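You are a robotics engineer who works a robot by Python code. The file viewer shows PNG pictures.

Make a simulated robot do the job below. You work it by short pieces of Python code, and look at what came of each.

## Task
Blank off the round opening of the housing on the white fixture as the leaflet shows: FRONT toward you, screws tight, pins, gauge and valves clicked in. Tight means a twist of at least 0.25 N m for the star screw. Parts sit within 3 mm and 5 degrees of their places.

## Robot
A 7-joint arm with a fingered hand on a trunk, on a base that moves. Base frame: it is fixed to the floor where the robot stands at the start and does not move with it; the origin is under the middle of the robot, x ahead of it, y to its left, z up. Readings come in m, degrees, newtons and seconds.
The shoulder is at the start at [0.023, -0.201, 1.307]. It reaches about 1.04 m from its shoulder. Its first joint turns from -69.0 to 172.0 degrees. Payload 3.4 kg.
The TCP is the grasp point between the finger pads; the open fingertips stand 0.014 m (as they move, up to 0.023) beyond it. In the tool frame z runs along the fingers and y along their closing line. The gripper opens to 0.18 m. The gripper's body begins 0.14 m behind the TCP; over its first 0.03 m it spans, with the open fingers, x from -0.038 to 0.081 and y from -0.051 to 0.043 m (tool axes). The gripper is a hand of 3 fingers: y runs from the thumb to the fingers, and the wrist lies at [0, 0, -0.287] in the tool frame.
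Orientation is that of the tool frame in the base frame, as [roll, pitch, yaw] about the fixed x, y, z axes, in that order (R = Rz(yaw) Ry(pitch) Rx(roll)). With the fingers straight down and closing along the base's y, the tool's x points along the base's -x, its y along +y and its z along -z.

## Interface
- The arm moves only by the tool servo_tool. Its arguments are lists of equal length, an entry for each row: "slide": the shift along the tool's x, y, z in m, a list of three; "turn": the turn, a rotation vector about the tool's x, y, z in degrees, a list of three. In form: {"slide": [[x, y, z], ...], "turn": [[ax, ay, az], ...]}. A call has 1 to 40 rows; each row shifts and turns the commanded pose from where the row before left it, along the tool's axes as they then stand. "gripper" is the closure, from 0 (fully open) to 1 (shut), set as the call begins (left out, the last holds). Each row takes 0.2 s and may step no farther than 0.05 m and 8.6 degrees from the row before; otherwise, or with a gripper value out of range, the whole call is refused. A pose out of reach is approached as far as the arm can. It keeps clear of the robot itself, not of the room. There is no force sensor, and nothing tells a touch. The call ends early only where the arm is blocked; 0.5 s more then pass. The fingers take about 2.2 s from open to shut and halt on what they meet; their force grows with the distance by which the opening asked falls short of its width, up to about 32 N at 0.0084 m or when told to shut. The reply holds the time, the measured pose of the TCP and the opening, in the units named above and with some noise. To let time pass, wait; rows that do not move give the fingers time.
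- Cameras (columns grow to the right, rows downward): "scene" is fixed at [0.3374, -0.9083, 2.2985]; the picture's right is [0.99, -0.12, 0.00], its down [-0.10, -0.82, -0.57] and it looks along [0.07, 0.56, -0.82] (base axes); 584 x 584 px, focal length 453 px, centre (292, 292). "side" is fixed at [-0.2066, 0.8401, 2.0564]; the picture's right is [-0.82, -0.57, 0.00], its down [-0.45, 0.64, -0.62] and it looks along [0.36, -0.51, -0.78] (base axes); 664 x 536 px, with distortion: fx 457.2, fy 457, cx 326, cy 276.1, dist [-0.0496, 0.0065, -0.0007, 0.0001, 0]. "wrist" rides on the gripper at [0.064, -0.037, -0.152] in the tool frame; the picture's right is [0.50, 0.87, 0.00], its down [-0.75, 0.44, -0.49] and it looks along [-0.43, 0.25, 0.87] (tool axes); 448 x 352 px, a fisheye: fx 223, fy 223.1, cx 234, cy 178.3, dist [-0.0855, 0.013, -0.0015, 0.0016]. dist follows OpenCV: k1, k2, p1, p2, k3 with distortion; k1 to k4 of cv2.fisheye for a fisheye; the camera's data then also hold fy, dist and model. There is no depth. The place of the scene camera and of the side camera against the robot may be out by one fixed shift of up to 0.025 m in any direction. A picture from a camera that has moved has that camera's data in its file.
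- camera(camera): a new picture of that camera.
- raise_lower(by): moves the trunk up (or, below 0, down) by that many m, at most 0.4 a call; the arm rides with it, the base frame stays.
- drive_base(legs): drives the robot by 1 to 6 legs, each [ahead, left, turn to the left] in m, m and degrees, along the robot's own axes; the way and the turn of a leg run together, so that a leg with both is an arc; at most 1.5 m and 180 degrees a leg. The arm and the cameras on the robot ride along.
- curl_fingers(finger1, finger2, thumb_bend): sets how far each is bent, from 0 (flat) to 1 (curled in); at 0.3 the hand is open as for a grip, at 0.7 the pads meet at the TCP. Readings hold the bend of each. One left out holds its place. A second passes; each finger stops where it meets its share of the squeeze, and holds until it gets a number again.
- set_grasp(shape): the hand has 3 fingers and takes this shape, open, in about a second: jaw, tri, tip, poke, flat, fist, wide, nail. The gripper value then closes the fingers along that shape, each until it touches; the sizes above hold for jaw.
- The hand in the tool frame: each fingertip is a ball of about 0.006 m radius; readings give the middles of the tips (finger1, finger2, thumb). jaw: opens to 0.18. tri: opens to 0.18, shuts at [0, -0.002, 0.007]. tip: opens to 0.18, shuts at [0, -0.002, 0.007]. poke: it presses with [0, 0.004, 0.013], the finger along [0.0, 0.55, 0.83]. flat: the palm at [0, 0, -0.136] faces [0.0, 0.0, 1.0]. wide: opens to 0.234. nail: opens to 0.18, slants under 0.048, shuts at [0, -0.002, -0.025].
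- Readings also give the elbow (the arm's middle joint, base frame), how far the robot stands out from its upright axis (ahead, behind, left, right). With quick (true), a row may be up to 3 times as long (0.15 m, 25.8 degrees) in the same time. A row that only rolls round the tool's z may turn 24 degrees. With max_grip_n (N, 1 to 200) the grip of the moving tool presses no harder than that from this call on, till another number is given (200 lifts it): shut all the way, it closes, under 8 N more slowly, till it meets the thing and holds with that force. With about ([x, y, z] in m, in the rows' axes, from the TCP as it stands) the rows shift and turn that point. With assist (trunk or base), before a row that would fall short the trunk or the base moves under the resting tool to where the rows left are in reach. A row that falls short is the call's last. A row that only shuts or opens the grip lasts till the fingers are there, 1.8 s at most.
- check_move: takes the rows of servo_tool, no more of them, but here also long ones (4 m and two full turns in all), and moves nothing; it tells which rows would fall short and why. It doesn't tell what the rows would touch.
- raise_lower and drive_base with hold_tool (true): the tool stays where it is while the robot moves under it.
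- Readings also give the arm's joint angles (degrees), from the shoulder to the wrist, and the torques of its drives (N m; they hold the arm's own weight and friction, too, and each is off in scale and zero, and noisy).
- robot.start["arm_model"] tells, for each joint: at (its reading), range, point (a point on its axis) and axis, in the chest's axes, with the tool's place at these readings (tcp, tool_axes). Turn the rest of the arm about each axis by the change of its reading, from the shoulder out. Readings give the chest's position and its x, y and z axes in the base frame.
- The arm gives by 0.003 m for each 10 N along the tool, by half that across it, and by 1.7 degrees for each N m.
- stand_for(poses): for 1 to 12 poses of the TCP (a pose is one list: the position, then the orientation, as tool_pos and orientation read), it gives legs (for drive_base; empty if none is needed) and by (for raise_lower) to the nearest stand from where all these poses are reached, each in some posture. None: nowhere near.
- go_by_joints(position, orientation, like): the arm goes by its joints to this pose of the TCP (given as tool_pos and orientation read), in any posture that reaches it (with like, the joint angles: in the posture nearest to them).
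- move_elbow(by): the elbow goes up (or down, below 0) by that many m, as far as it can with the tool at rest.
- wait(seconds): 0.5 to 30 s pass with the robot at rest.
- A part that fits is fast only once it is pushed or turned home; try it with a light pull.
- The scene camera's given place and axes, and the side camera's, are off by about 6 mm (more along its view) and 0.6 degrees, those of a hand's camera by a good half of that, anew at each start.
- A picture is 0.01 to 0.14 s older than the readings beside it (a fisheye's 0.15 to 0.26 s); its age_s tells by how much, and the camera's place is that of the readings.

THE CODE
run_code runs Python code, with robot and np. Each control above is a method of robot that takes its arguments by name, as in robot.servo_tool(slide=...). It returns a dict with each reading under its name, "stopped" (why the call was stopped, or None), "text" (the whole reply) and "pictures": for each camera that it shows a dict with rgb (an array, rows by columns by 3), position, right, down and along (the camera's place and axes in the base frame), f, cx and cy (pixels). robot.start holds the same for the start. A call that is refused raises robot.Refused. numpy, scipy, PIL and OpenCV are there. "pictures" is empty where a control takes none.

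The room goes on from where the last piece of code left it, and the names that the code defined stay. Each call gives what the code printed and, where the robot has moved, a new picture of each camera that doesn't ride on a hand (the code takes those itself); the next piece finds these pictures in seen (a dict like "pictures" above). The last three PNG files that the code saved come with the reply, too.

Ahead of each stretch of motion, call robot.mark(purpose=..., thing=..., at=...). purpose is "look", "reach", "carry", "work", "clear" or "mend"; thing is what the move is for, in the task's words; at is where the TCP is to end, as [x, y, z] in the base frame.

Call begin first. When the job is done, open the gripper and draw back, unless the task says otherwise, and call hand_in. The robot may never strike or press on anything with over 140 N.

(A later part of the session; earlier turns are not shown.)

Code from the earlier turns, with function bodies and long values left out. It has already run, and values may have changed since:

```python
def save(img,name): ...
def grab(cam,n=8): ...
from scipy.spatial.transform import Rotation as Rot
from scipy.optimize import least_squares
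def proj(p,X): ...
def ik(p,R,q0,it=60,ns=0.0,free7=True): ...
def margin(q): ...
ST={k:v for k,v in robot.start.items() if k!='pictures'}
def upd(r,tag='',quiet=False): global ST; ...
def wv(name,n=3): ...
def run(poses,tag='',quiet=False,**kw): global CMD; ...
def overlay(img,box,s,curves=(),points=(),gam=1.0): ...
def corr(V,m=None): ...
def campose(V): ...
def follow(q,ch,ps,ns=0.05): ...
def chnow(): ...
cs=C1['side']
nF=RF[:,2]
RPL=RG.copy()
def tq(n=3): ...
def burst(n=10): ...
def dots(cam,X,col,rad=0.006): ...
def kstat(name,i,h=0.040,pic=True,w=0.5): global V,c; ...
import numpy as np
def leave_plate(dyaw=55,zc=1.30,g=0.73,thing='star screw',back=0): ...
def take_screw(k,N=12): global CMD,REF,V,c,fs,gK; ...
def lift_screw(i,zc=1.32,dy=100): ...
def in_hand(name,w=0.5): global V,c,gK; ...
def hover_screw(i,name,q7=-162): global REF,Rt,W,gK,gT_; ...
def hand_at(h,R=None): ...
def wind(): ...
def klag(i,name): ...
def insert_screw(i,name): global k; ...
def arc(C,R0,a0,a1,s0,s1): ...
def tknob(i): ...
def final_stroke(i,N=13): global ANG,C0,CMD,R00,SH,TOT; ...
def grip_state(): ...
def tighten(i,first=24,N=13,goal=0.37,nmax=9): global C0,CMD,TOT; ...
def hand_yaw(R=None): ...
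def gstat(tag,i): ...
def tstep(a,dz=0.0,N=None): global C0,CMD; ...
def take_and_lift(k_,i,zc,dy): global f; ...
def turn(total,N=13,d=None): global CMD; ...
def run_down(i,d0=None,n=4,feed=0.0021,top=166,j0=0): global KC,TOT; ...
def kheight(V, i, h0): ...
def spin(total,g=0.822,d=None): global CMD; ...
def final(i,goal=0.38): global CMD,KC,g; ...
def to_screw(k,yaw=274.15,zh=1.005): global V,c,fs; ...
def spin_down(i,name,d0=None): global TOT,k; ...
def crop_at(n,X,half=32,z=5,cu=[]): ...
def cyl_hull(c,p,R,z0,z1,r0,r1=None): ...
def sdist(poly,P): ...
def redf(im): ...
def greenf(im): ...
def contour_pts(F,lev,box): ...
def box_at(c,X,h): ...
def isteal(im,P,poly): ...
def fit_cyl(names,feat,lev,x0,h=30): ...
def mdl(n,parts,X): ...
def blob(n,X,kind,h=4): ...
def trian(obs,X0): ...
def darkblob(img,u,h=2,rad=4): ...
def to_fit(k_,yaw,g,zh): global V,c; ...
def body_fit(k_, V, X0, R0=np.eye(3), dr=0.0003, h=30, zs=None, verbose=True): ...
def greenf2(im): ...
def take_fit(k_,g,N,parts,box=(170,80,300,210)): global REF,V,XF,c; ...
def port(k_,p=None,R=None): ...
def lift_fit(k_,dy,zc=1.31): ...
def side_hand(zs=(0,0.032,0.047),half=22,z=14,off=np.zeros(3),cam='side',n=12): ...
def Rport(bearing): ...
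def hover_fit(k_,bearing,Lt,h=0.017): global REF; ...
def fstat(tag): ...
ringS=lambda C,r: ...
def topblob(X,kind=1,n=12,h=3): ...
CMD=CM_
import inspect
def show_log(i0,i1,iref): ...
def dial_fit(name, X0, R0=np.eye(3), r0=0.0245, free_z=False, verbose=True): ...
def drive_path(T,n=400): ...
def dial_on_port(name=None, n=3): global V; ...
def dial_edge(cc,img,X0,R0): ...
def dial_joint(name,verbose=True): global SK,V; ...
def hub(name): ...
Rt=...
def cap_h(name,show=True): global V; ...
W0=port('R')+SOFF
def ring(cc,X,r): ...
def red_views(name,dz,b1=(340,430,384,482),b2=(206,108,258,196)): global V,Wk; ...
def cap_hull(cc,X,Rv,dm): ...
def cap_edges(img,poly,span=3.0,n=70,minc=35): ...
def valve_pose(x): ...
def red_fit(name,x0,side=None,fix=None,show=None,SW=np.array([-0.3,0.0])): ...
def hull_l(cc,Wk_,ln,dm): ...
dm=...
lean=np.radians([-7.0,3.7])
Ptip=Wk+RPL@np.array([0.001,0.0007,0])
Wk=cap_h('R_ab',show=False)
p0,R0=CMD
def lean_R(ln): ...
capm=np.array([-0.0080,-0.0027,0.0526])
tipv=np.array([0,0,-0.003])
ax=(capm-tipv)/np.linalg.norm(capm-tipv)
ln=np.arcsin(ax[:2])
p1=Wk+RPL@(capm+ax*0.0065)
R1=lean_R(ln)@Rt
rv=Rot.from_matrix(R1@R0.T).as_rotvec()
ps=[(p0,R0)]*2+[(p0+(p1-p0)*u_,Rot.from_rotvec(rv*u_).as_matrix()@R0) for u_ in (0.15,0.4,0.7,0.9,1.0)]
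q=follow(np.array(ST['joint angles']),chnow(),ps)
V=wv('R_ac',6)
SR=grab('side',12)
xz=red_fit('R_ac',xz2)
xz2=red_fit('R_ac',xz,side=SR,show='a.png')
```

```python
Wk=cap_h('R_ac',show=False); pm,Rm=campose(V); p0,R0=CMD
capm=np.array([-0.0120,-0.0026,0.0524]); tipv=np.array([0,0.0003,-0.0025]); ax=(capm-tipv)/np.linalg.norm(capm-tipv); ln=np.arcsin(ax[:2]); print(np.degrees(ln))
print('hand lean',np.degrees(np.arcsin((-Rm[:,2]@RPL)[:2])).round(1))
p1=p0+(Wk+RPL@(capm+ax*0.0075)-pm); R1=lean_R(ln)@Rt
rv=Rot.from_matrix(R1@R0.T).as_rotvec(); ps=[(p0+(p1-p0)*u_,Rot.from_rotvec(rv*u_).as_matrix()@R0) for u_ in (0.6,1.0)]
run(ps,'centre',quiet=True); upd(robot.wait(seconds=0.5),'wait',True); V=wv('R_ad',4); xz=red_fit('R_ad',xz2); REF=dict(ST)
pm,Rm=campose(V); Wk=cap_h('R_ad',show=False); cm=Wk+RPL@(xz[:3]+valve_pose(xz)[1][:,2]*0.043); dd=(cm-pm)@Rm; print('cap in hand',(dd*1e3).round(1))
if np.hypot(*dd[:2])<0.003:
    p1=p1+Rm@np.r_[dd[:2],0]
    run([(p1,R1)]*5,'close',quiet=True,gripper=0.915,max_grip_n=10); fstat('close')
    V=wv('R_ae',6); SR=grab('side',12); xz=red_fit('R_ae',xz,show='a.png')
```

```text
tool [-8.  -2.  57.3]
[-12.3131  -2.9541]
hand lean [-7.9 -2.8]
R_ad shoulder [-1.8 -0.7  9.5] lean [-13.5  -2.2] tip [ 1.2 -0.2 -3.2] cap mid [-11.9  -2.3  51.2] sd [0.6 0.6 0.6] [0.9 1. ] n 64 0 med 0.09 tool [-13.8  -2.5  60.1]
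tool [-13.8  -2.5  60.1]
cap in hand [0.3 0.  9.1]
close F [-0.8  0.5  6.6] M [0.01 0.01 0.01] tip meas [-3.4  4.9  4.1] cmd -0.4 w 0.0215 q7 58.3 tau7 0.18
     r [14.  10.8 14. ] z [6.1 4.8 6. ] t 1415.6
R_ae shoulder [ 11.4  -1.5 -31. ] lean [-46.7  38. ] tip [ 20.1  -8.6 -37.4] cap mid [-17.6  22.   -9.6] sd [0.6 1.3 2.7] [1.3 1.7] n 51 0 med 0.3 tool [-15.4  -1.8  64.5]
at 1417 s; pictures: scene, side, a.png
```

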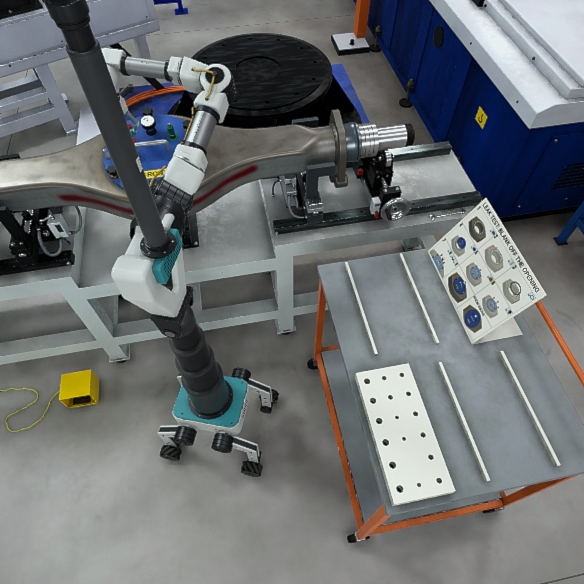

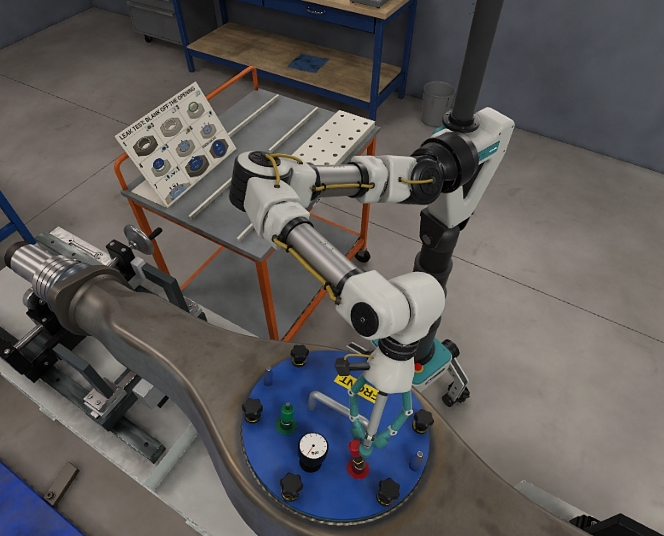

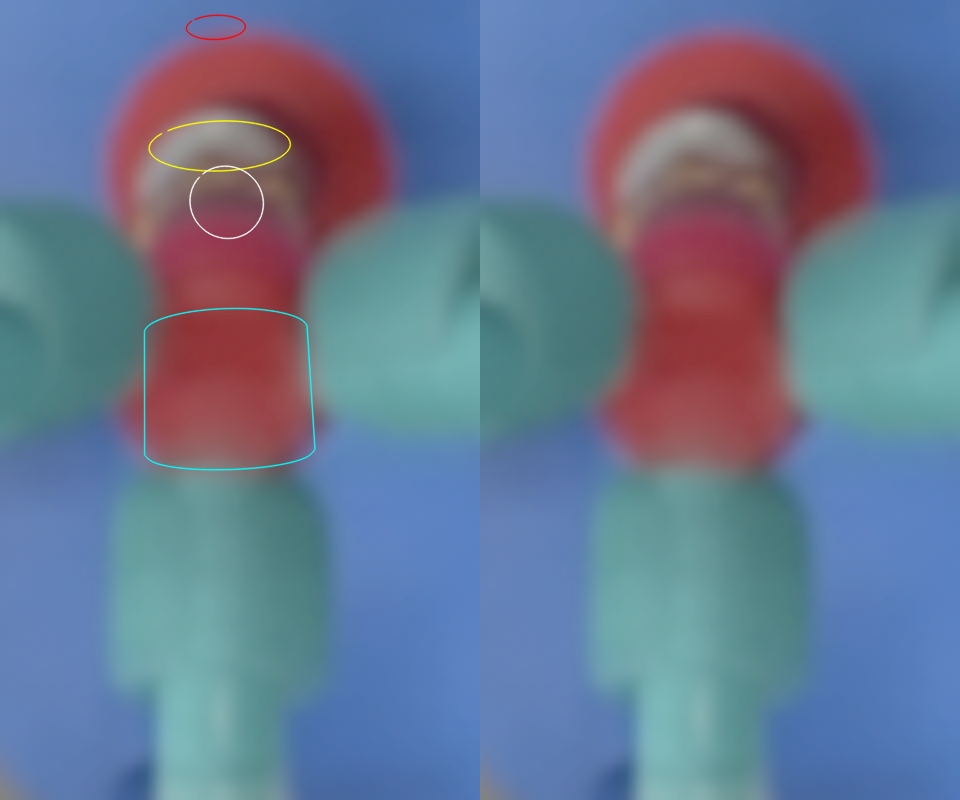

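```python
V=wv('R_af',6); SR=grab('side',12); st=V['st']; print(V['r'].keys() if isinstance(V['r'],dict) else type(V['r']))
print(V['r'].get('fingertips'),V['r'].get('grip_width'),V['r'].get('time_s'))
Wk=cap_h('R_af',show=False)
save(np.hstack([overlay(V['rgb'],(190,90,280,200),7,[],gam=0.6),overlay(SR['rgb'],(335,420,395,486),11,[],gam=0.7)[:726].repeat(1,0)] if False else [overlay(V['rgb'],(190,90,280,200),7,[],gam=0.6),overlay(SR['rgb'],(335,416,395,486),11,[],gam=0.7)]),'a.png')
```

```text
dict_keys(['stopped', 'text', 'taken'])
None None None
tool [-13.9  -2.4  60.1]
at 1422 s; pictures: a.png
```

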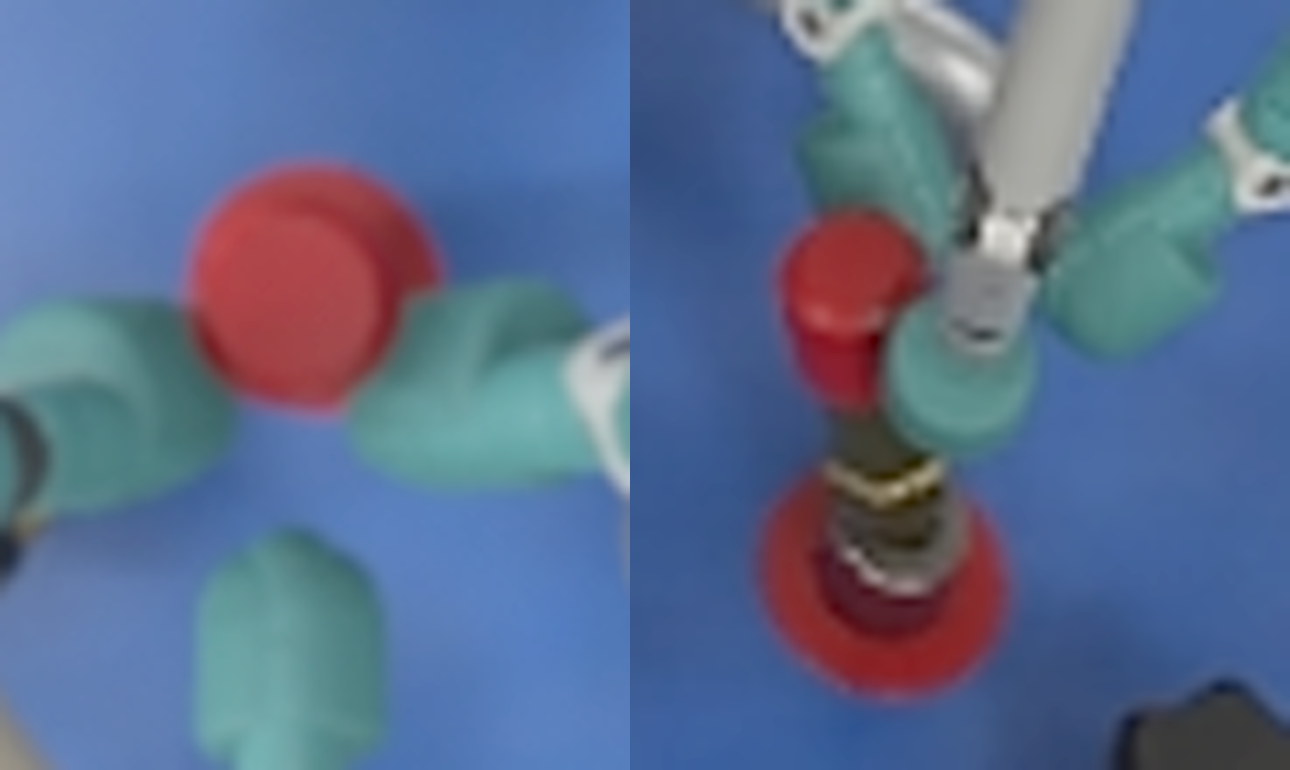

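```python
V=wv('R_ag',8); SR=grab('side',20); Wk=cap_h('R_ag',show=False); cc=corr(V)
# side view: silhouette of the cap; wrist view: its top
best=None
x0=np.array([0.001,-0.003,0.010,0.08,-0.24])
hs=lambda x:cap_hull(cs,W0+RPL@x[:3],RPL@valve_pose(x)[1],dm)+np.array([-0.3,0.0]); hw=lambda x:cap_hull(cc,Wk+RPL@x[:3],RPL@valve_pose(x)[1],dm)
def from_lean(l,depth=0.0028):
    x=np.r_[0,0,0,l]; x[:3]=np.array([0,0,-depth])+valve_pose(x)[1][:,2]*0.013; return x
ims=[]
x=from_lean([0.08,-0.24])
for it in range(4):
    P2=cap_edges(SR['f32'],hs(x),span=3,n=50); s=least_squares(lambda l:sdist(hs(from_lean(l)),P2)/0.3,x[3:],loss='soft_l1'); x=from_lean(s.x)
print(len(P2),np.degrees(x[3:]).round(1),(x[:3]*1e3).round(1),'cap mid',((x[:3]+valve_pose(x)[1][:,2]*0.043)*1e3).round(1)); xz=x
cl=lambda h_:np.vstack([h_,h_[:1]])
save(np.hstack([overlay(V['rgb'],(190,90,280,200),7,[(cl(hw(x)),(0,255,255))],gam=0.6),overlay(SR['rgb'],(335,416,395,486),11,[(cl(hs(x)),(0,255,255))],gam=0.7)]),'a.png')
```

```text
tool [-14.   -2.5  60.2]
39 [ -1.  -18.3] [-0.2 -4.1  9.5] cap mid [ -0.9 -17.6  50.4]
at 1428 s; pictures: a.png
```

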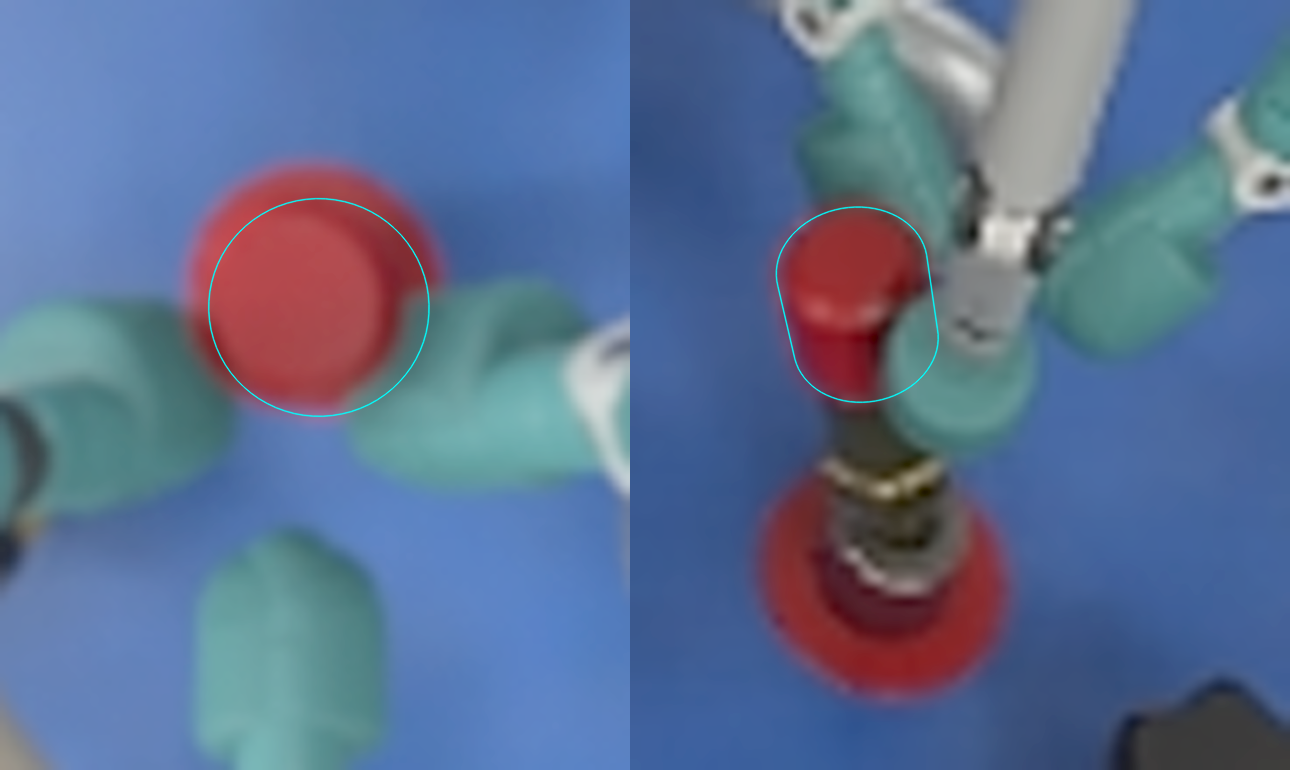

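```python
robot.mark(purpose='mend',thing='red valve',at=list(map(float,Wk+RPL@np.array([0,-0.022,0.056]))))
p0,R0=CMD; pm,Rm=campose(V)
upd(robot.curl_fingers(finger2=0.62,thumb_bend=0.585),'curl',True); print(ST['fingertips'],ST['bend'])
tp=np.array(ST['fingertips']); f1=(pm+Rm@tp[0]-Wk)@RPL; nose=f1[:2]+0.003*np.array([np.cos(np.radians(252)),np.sin(np.radians(252))]); print('f1',(f1*1e3).round(1))
V=wv('R_ah',2); SR=grab('side',4); x=xz
for it in range(3):
    P2=cap_edges(SR['f32'],hs(x),span=3,n=50); s=least_squares(lambda l:sdist(hs(from_lean(l)),P2)/0.3,x[3:],loss='soft_l1'); x=from_lean(s.x)
cm=x[:3]+valve_pose(x)[1][:,2]*0.043; print(len(P2),np.degrees(x[3:]).round(1),'cap mid',(cm*1e3).round(1))
if len(P2)>25 and np.linalg.norm(cm[:2]-[-0.0009,-0.0176])<0.004:
    C_=cm[:2]+[0.0015,0.0005]; d=nose-C_; a0=np.degrees(np.arctan2(d[1],d[0]))%360; r0=np.linalg.norm(d); print(a0,r0)
    ps=[]
    for u_ in (0.25,0.5,0.75,1.0):
        a=np.radians(a0+(252-a0)*u_); rr=r0+(0.021-r0)*min(1,2*u_); q=C_+rr*np.array([np.cos(a),np.sin(a)])
        ps.append((p0+RPL@np.r_[q-nose,-0.004*u_],R0))
    run(ps,'round',quiet=True); print(ST['fingertips'],ST['bend'])
V=wv('R_ai',3); SR=grab('side',6); Wk=cap_h('R_ai',show=False)
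save(np.hstack([overlay(V['rgb'],(190,90,280,200),7,[],gam=0.6),overlay(SR['rgb'],(330,416,390,486),11,[],gam=0.7)]),'a.png')
```

```text
[[0.0121, 0.0068, 0.007], [-0.0213, 0.0127, 0.0062], [-0.0005, -0.0329, 0.0082]] [0.67, 0.62, 0.58]
f1 [-16.5 -15.3  51.8]
50 [ -1.2 -18.2] cap mid [ -1.1 -17.5  50.4]
183.83636159050567 0.01785102020205953
[[0.0121, 0.0068, 0.007], [-0.0213, 0.0127, 0.0062], [-0.0005, -0.0329, 0.0082]] [0.67, 0.62, 0.58]
tool [ -5.4 -21.5  57.3]
at 1433 s; pictures: scene, side, a.png
```

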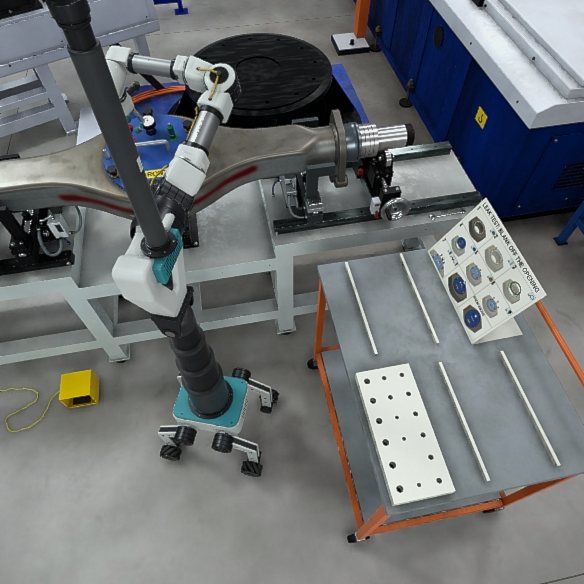

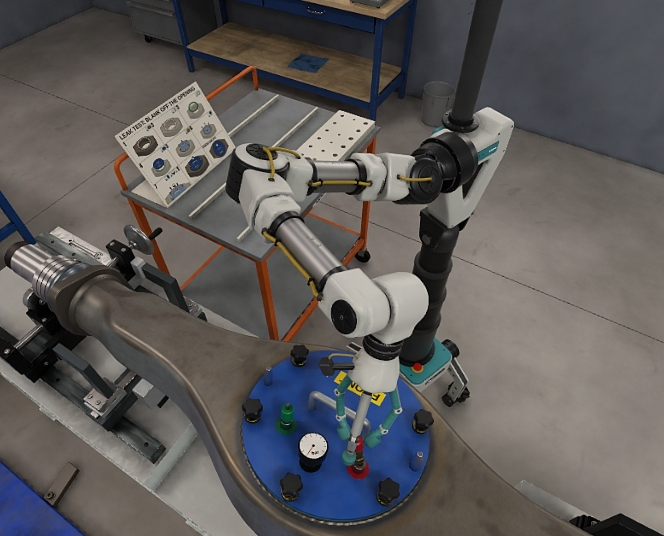

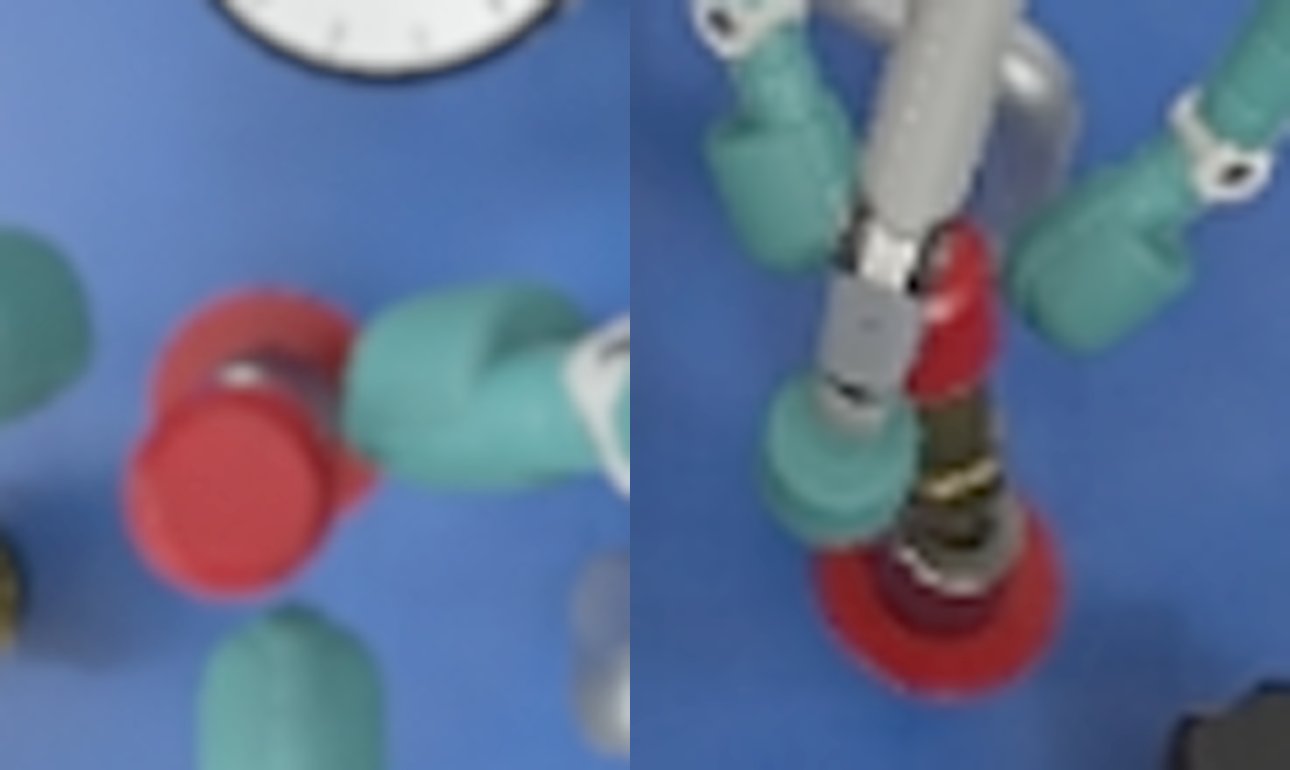

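```python
V=wv('R_aj',8); SR=grab('side',16); Wk=cap_h('R_aj',show=False); cc=corr(V); x=from_lean([0.04,-0.25])
for it in range(4):
    P2=cap_edges(SR['f32'],hs(x),span=3,n=50); P1=cap_edges(V['f32'],hw(x),span=5 if it<2 else 2)
    s=least_squares(lambda l:np.r_[sdist(hw(from_lean(l[:2],l[2])),P1)/0.3,(l[2]-0.0028)/0.0005],np.r_[x[3:],0.0028],loss='soft_l1',x_scale=[0.02,0.02,0.001]); x=from_lean(s.x[:2],s.x[2])
cm=x[:3]+valve_pose(x)[1][:,2]*0.043; print(len(P1),np.degrees(x[3:]).round(1),'cap mid',(cm*1e3).round(1),s.x[2]); xz=x
save(np.hstack([overlay(V['rgb'],(190,90,280,200),7,[(cl(hw(x)),(0,255,255))],gam=0.6),overlay(SR['rgb'],(330,416,390,486),11,[(cl(hs(x)),(0,255,255))],gam=0.7)]),'a.png')
pm,Rm=campose(V); print((((pm+np.array(ST['fingertips'])@Rm.T)-Wk)@RPL*1e3).round(1))
```

```text
tool [ -5.4 -21.5  57.4]
46 [  0.2 -15.7] cap mid [  0.2 -15.2  50.7] 0.003237482843647576
[[ -7.9 -34.4  49. ]
 [-20.6  -2.9  48.6]
 [ 27.6 -14.   56.6]]
at 1433 s; pictures: a.png
```

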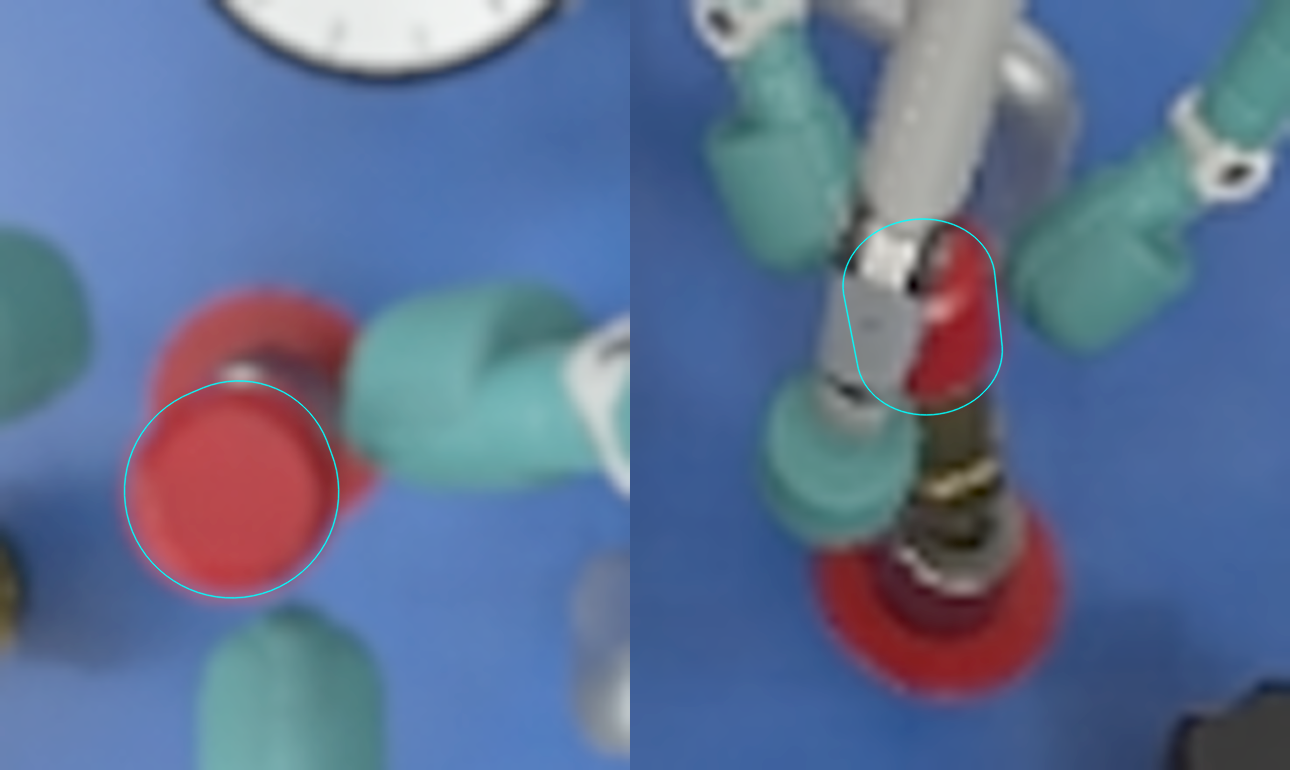

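```python
p0,R0=CMD; pm,Rm=campose(V); err=p0-pm; print('cmd - measured',(err@RPL*1e3).round(1))
rv=Rot.from_matrix(Rt@R0.T).as_rotvec(); ps=[]
for c_,u_ in (((0.0,-15.3,50.0),0),((0.0,-15.3,50.0),0.1),((0.0,-15.0,50.0),0.25),((0.4,-11,51.0),0.45),((0.8,-6.5,52),0.65),((1.1,-2.5,52.5),0.85),((1.3,0.6,52.5),1.0)):
    R_=Rot.from_rotvec(rv*u_).as_matrix()@R0; ps.append((Wk+RPL@np.array(c_)*1e-3-R_[:,2]*0.007+err,R_))
robot.mark(purpose='mend',thing='red valve',at=list(map(float,ps[-1][0])))
run(ps,'steer',quiet=True,gripper=0.862,max_grip_n=5); upd(robot.wait(seconds=0.5),'wait',True); fstat('steer'); REF=dict(ST)
V=wv('R_ak',4); SR=grab('side',8); xz=red_fit('R_ak',np.array([0,0,0.009,0,0.]),show='a.png'); Wk=cap_h('R_ak',show=False)
save(overlay(SR['rgb'],(330,416,390,486),11,[],gam=0.7),'b.png')
```

```text
cmd - measured [1.1 0.5 0.3]
steer F [ 0.1  0.6 -4.9] M [-0.    0.14 -0.01] tip meas [ 1.9  4.1 -3.9] cmd -3.7 w 0.0259 q7 47.4 tau7 0.18
     r [18.3 18.6 18.5] z [7.3 7.4 7.3] t 1436.0
R_ak shoulder [ 7.5 -8.7 18.6] lean [-11.6   9.8] tip [ 10.1 -10.9   6.1] cap mid [-1.1 -1.4 60.1] sd [12.3 13.4 22. ] [17.3 17.8] n 5 0 med 0.19 tool [ 3.8  0.1 58.6]
tool [ 3.8  0.1 58.6]
at 1436 s; pictures: scene, side, a.png, b.png
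```

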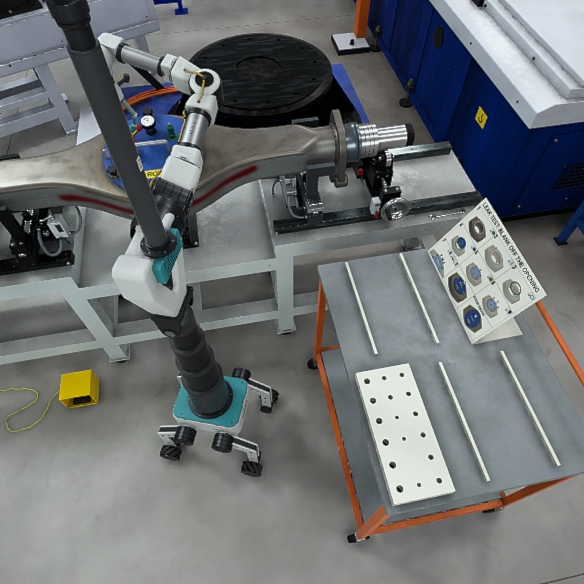

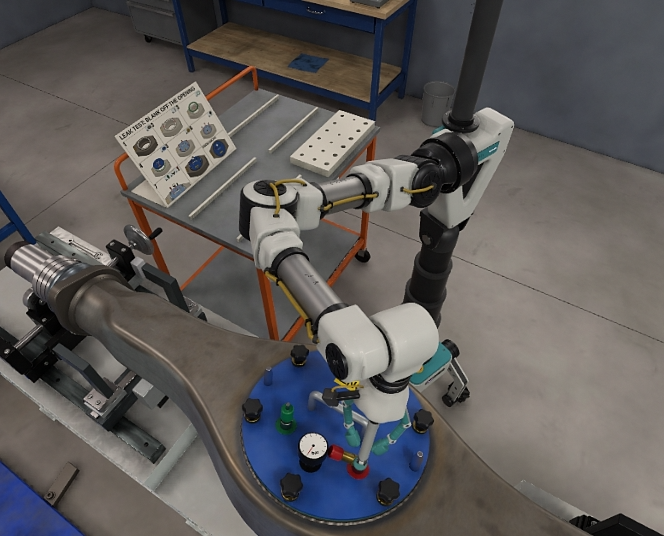

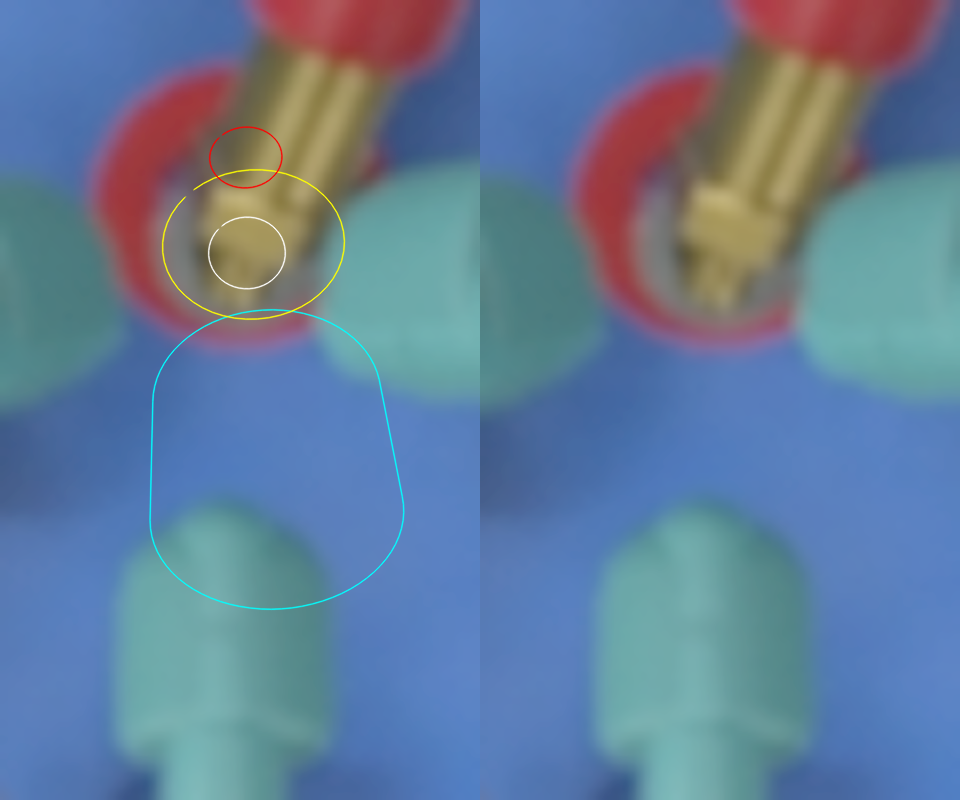

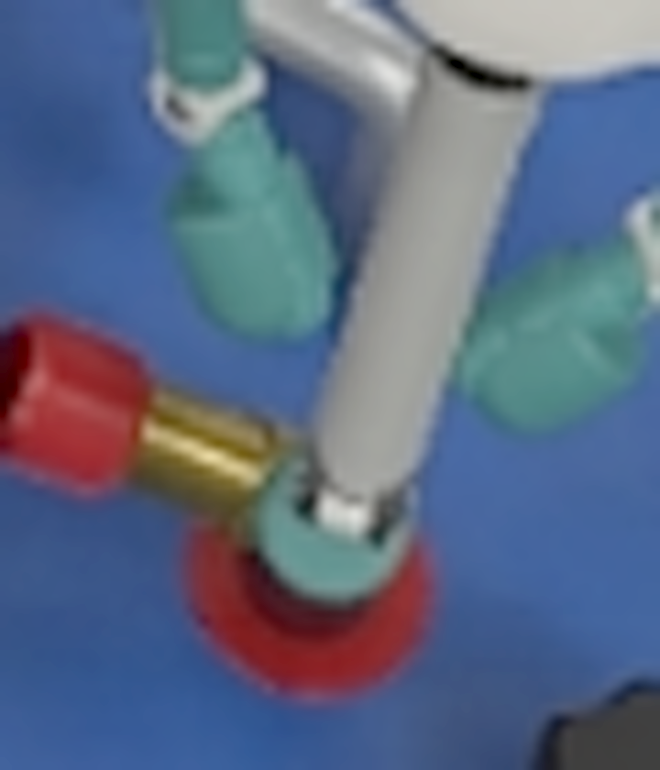

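```python
V=wv('R_al',10); SR=grab('side',20); SC=grab('scene',12); Wk=cap_h('R_al',show=False); cc=corr(V)
save(overlay(V['rgb'],(160,30,340,200),5,[],gam=0.7),'a.png')
save(overlay(SR['rgb'],(290,415,400,490),10,[],gam=0.7),'b.png')
save(overlay(SC['rgb'],(100,95,190,175),9,[],gam=0.7),'c.png')
```

```text
tool [ 3.8  0.1 58.7]
at 1436 s; pictures: a.png, b.png, c.png
```

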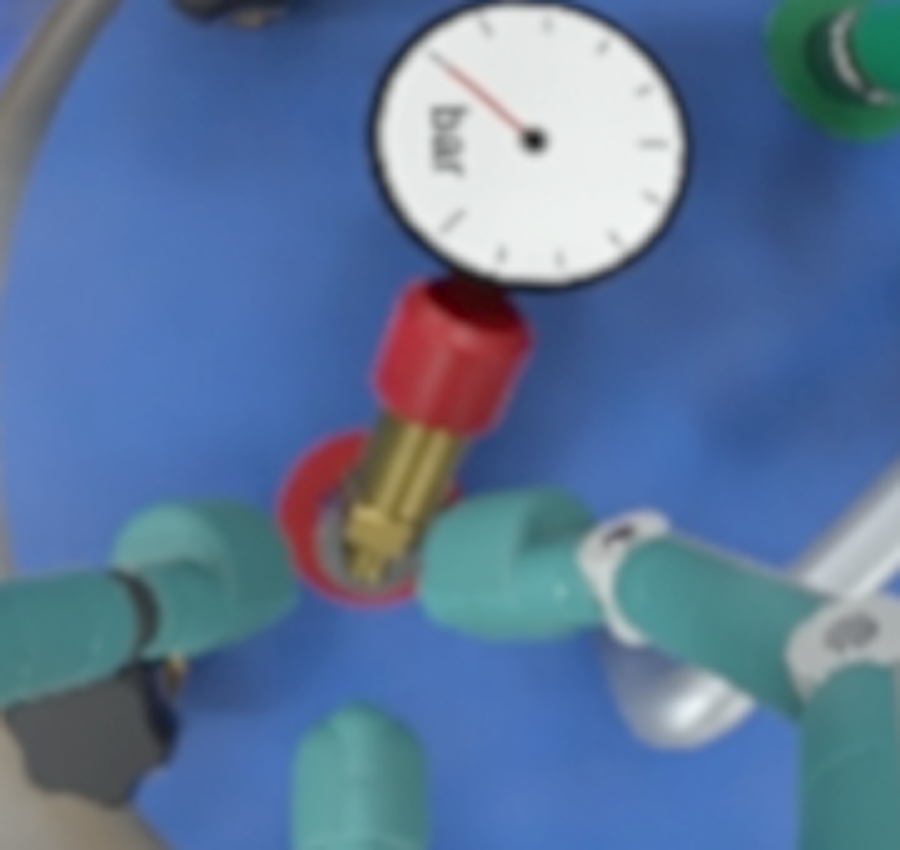

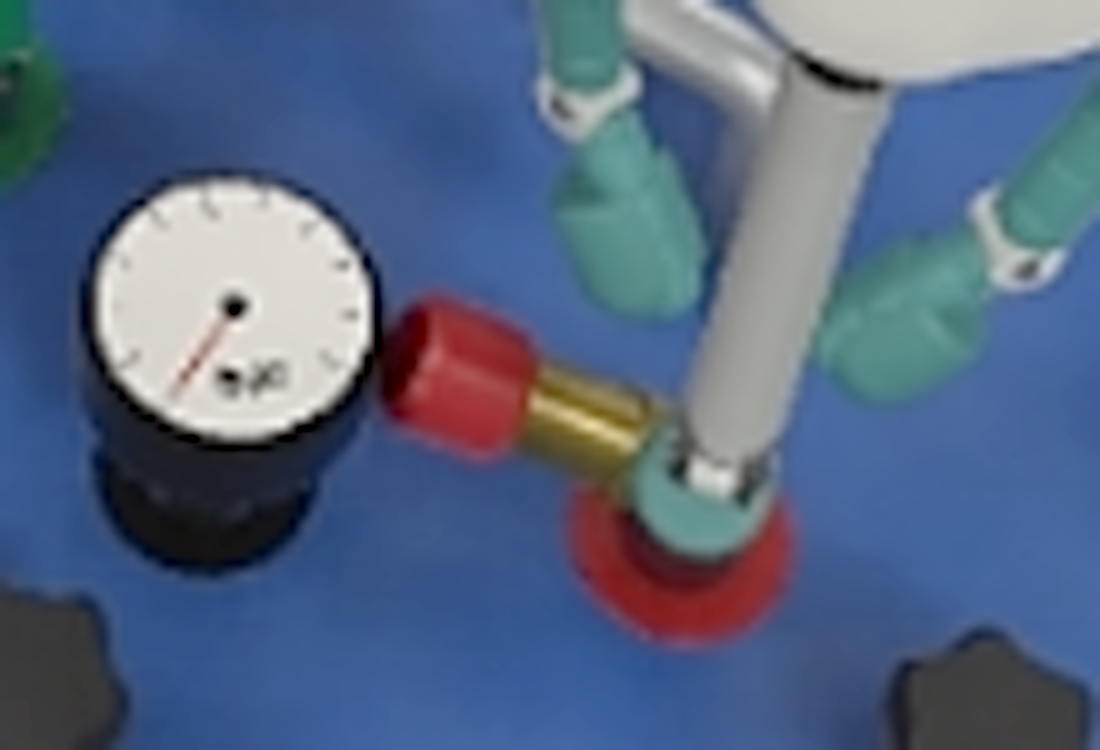

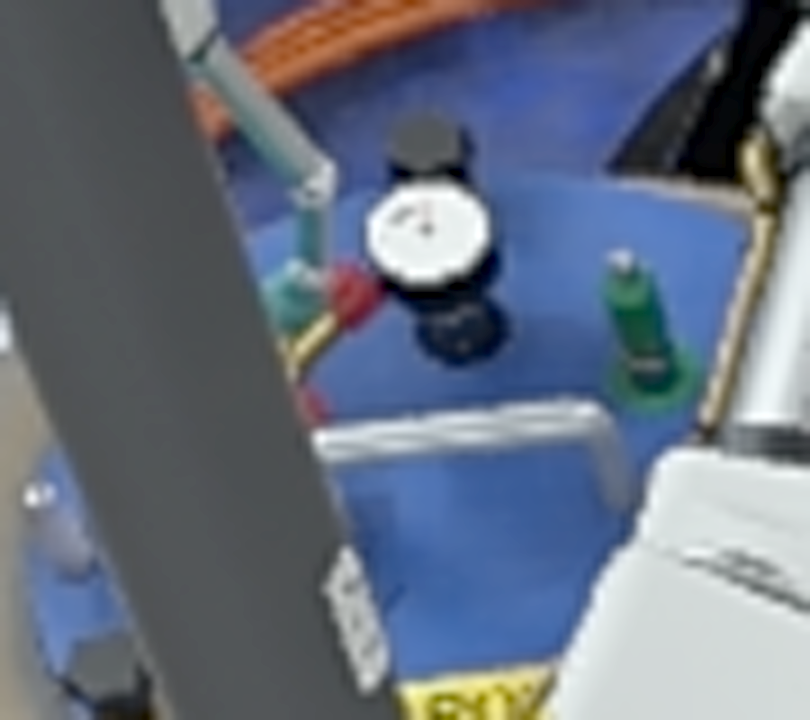

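```python
dm2=np.array([0.0337,0.0530,0.0115,0.0012])
def vR(az,pol): return Rot.from_euler('ZY',[az,pol]).as_matrix()
def vmodel(c_,O,x,sh=np.zeros(2)):
    Rv=RPL@vR(x[3],x[4]); X=O+RPL@x[:3]; out=[cap_hull(c_,X,Rv,dm2),cyl_hull(c_,X,Rv,0.008,0.0337,0.0087),cyl_hull(c_,X,Rv,0,0.008,0.0095),cyl_hull(c_,X,Rv,-0.013,0,0.0045)]
    return [np.vstack([h_,h_[:1]])+sh for h_ in out]
SW=np.array([-0.3,0.0]); x=np.array([0.002,-0.006,0.008,np.radians(293),np.radians(62)])
utip=np.array([160+366/5,30+583/5])-0.5
for it in range(5):
    P1=cap_edges(V['f32'],vmodel(cc,Wk,x)[0][:-1],span=5 if it<3 else 2); P2=cap_edges(SR['f32'],vmodel(cs,W0,x,SW)[0][:-1],span=4 if it<3 else 2,n=50)
    def res(x):
        tip=Wk+RPL@(x[:3]-vR(x[3],x[4])[:,2]*0.013); ut=proj(cc,tip[None])[0]
        return np.r_[sdist(vmodel(cc,Wk,x)[0][:-1],P1)/0.4,sdist(vmodel(cs,W0,x,SW)[0][:-1],P2)/0.4,(ut[0]-utip[0])/0.2]
    s=least_squares(res,x,loss='soft_l1',x_scale=[0.001]*3+[0.02]*2); x=s.x
xl=x.copy(); vv=vR(x[3],x[4])[:,2]; print((x[:3]*1e3).round(1),np.degrees(x[3:]).round(1),'tip',((x[:3]-vv*0.013)*1e3).round(1),'cap end',((x[:3]+vv*0.053)*1e3).round(1),len(P1),len(P2))
save(overlay(V['rgb'],(200,70,290,165),9,[(h_,(0,255,255)) for h_ in vmodel(cc,Wk,x)],gam=0.7),'a.png')
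save(overlay(SR['rgb'],(315,430,385,485),13,[(h_,(0,255,255)) for h_ in vmodel(cs,W0,x,SW)],gam=0.7),'b.png')
print(robot.start['arm_model']); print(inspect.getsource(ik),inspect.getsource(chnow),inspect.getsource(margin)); print(ST['text'])
```

```text
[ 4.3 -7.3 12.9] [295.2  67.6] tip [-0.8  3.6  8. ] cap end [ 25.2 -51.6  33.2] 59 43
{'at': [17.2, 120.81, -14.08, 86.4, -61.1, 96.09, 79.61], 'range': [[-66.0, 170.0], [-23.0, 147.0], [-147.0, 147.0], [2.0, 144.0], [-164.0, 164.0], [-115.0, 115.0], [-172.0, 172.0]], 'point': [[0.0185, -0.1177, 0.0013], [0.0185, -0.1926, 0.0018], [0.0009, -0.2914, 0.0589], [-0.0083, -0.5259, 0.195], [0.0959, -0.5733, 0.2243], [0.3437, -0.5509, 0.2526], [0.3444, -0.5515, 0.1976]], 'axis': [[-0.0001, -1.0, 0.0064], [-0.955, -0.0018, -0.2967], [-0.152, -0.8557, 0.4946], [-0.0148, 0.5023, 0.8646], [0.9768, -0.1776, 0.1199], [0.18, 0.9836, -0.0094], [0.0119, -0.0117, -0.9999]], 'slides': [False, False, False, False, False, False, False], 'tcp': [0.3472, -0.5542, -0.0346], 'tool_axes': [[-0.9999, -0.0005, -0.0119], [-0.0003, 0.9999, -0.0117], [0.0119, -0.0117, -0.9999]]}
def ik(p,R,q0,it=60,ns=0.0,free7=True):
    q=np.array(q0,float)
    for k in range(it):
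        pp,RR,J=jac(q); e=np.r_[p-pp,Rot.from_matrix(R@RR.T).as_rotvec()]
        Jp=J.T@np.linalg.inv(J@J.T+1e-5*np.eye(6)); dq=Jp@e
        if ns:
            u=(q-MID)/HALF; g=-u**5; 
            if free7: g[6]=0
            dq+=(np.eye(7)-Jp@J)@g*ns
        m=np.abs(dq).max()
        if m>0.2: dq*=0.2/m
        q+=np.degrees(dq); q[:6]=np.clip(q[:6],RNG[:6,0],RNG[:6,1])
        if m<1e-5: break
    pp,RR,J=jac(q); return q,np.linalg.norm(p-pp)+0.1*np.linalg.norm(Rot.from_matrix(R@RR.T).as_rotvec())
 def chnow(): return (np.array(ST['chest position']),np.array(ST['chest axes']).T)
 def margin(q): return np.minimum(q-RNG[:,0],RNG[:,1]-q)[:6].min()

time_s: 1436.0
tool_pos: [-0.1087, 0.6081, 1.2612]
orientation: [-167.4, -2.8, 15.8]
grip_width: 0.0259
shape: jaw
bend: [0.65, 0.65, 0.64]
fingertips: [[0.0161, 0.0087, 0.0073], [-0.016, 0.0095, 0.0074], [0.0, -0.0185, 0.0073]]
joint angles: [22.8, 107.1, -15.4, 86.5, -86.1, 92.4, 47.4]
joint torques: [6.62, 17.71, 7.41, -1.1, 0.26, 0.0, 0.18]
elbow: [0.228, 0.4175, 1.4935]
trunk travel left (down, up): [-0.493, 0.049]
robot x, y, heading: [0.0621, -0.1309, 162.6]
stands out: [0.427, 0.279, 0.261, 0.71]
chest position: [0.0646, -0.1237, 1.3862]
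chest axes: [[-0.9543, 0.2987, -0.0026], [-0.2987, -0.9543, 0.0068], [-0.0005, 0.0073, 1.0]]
at 1436 s; pictures: a.png, b.png
```

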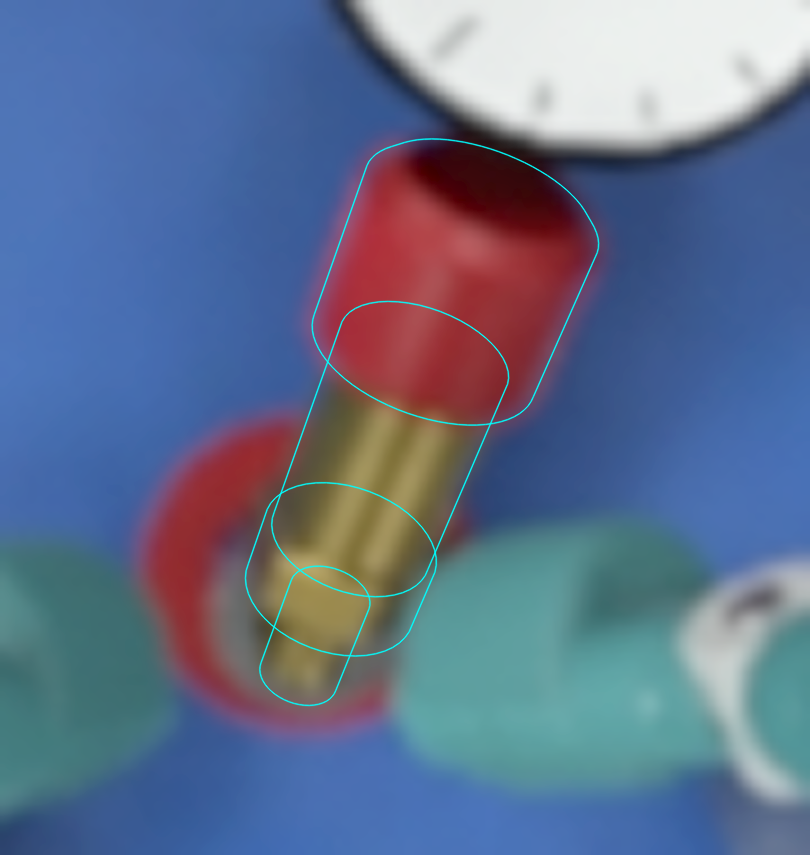

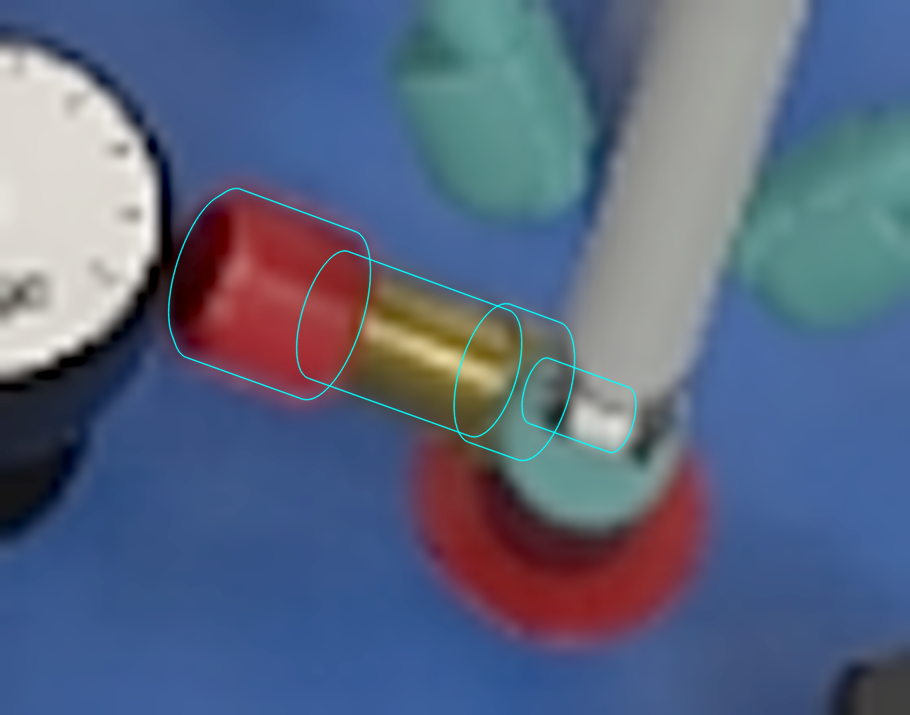

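```python
pm,Rm=campose(V); ef=np.array([np.cos(np.radians(30)),np.sin(np.radians(30)),0])
cu=[]
for r_ in (0.02,0.03,0.04,0.05,0.06,0.07): cu.append((proj(cc,pm+np.array([ef*r_+[0,0,z_] for z_ in np.linspace(-0.08,0.02,30)])@Rm.T),(255,255,0)))
for z_ in (0.02,0.01,0,-0.01,-0.02,-0.03,-0.04,-0.05,-0.06,-0.07): cu.append((proj(cc,pm+np.array([ef*r_+[0,0,z_] for r_ in np.linspace(0.01,0.07,30)])@Rm.T),(255,0,0) if z_==0 else (255,255,255)))
save(overlay(V['rgb'],(220,90,400,240),6,cu,gam=0.7),'a.png')
# side camera, finger 2
e2=np.array([np.cos(np.radians(150)),np.sin(np.radians(150)),0]); cu=[]; off=W0-Wk
for r_ in (0.02,0.03,0.04,0.05,0.06,0.07): cu.append((proj(cs,off+pm+np.array([e2*r_+[0,0,z_] for z_ in np.linspace(-0.14,0.02,30)])@Rm.T),(255,255,0)))
for z_ in np.arange(0.02,-0.141,-0.02): cu.append((proj(cs,off+pm+np.array([e2*r_+[0,0,z_] for r_ in np.linspace(0.01,0.07,30)])@Rm.T),(255,0,0) if abs(z_)<1e-6 else (255,255,255)))
save(overlay(SR['rgb'],(345,370,435,470),9,cu,gam=0.7),'b.png')
```

```text
at 1436 s; pictures: a.png, b.png
```

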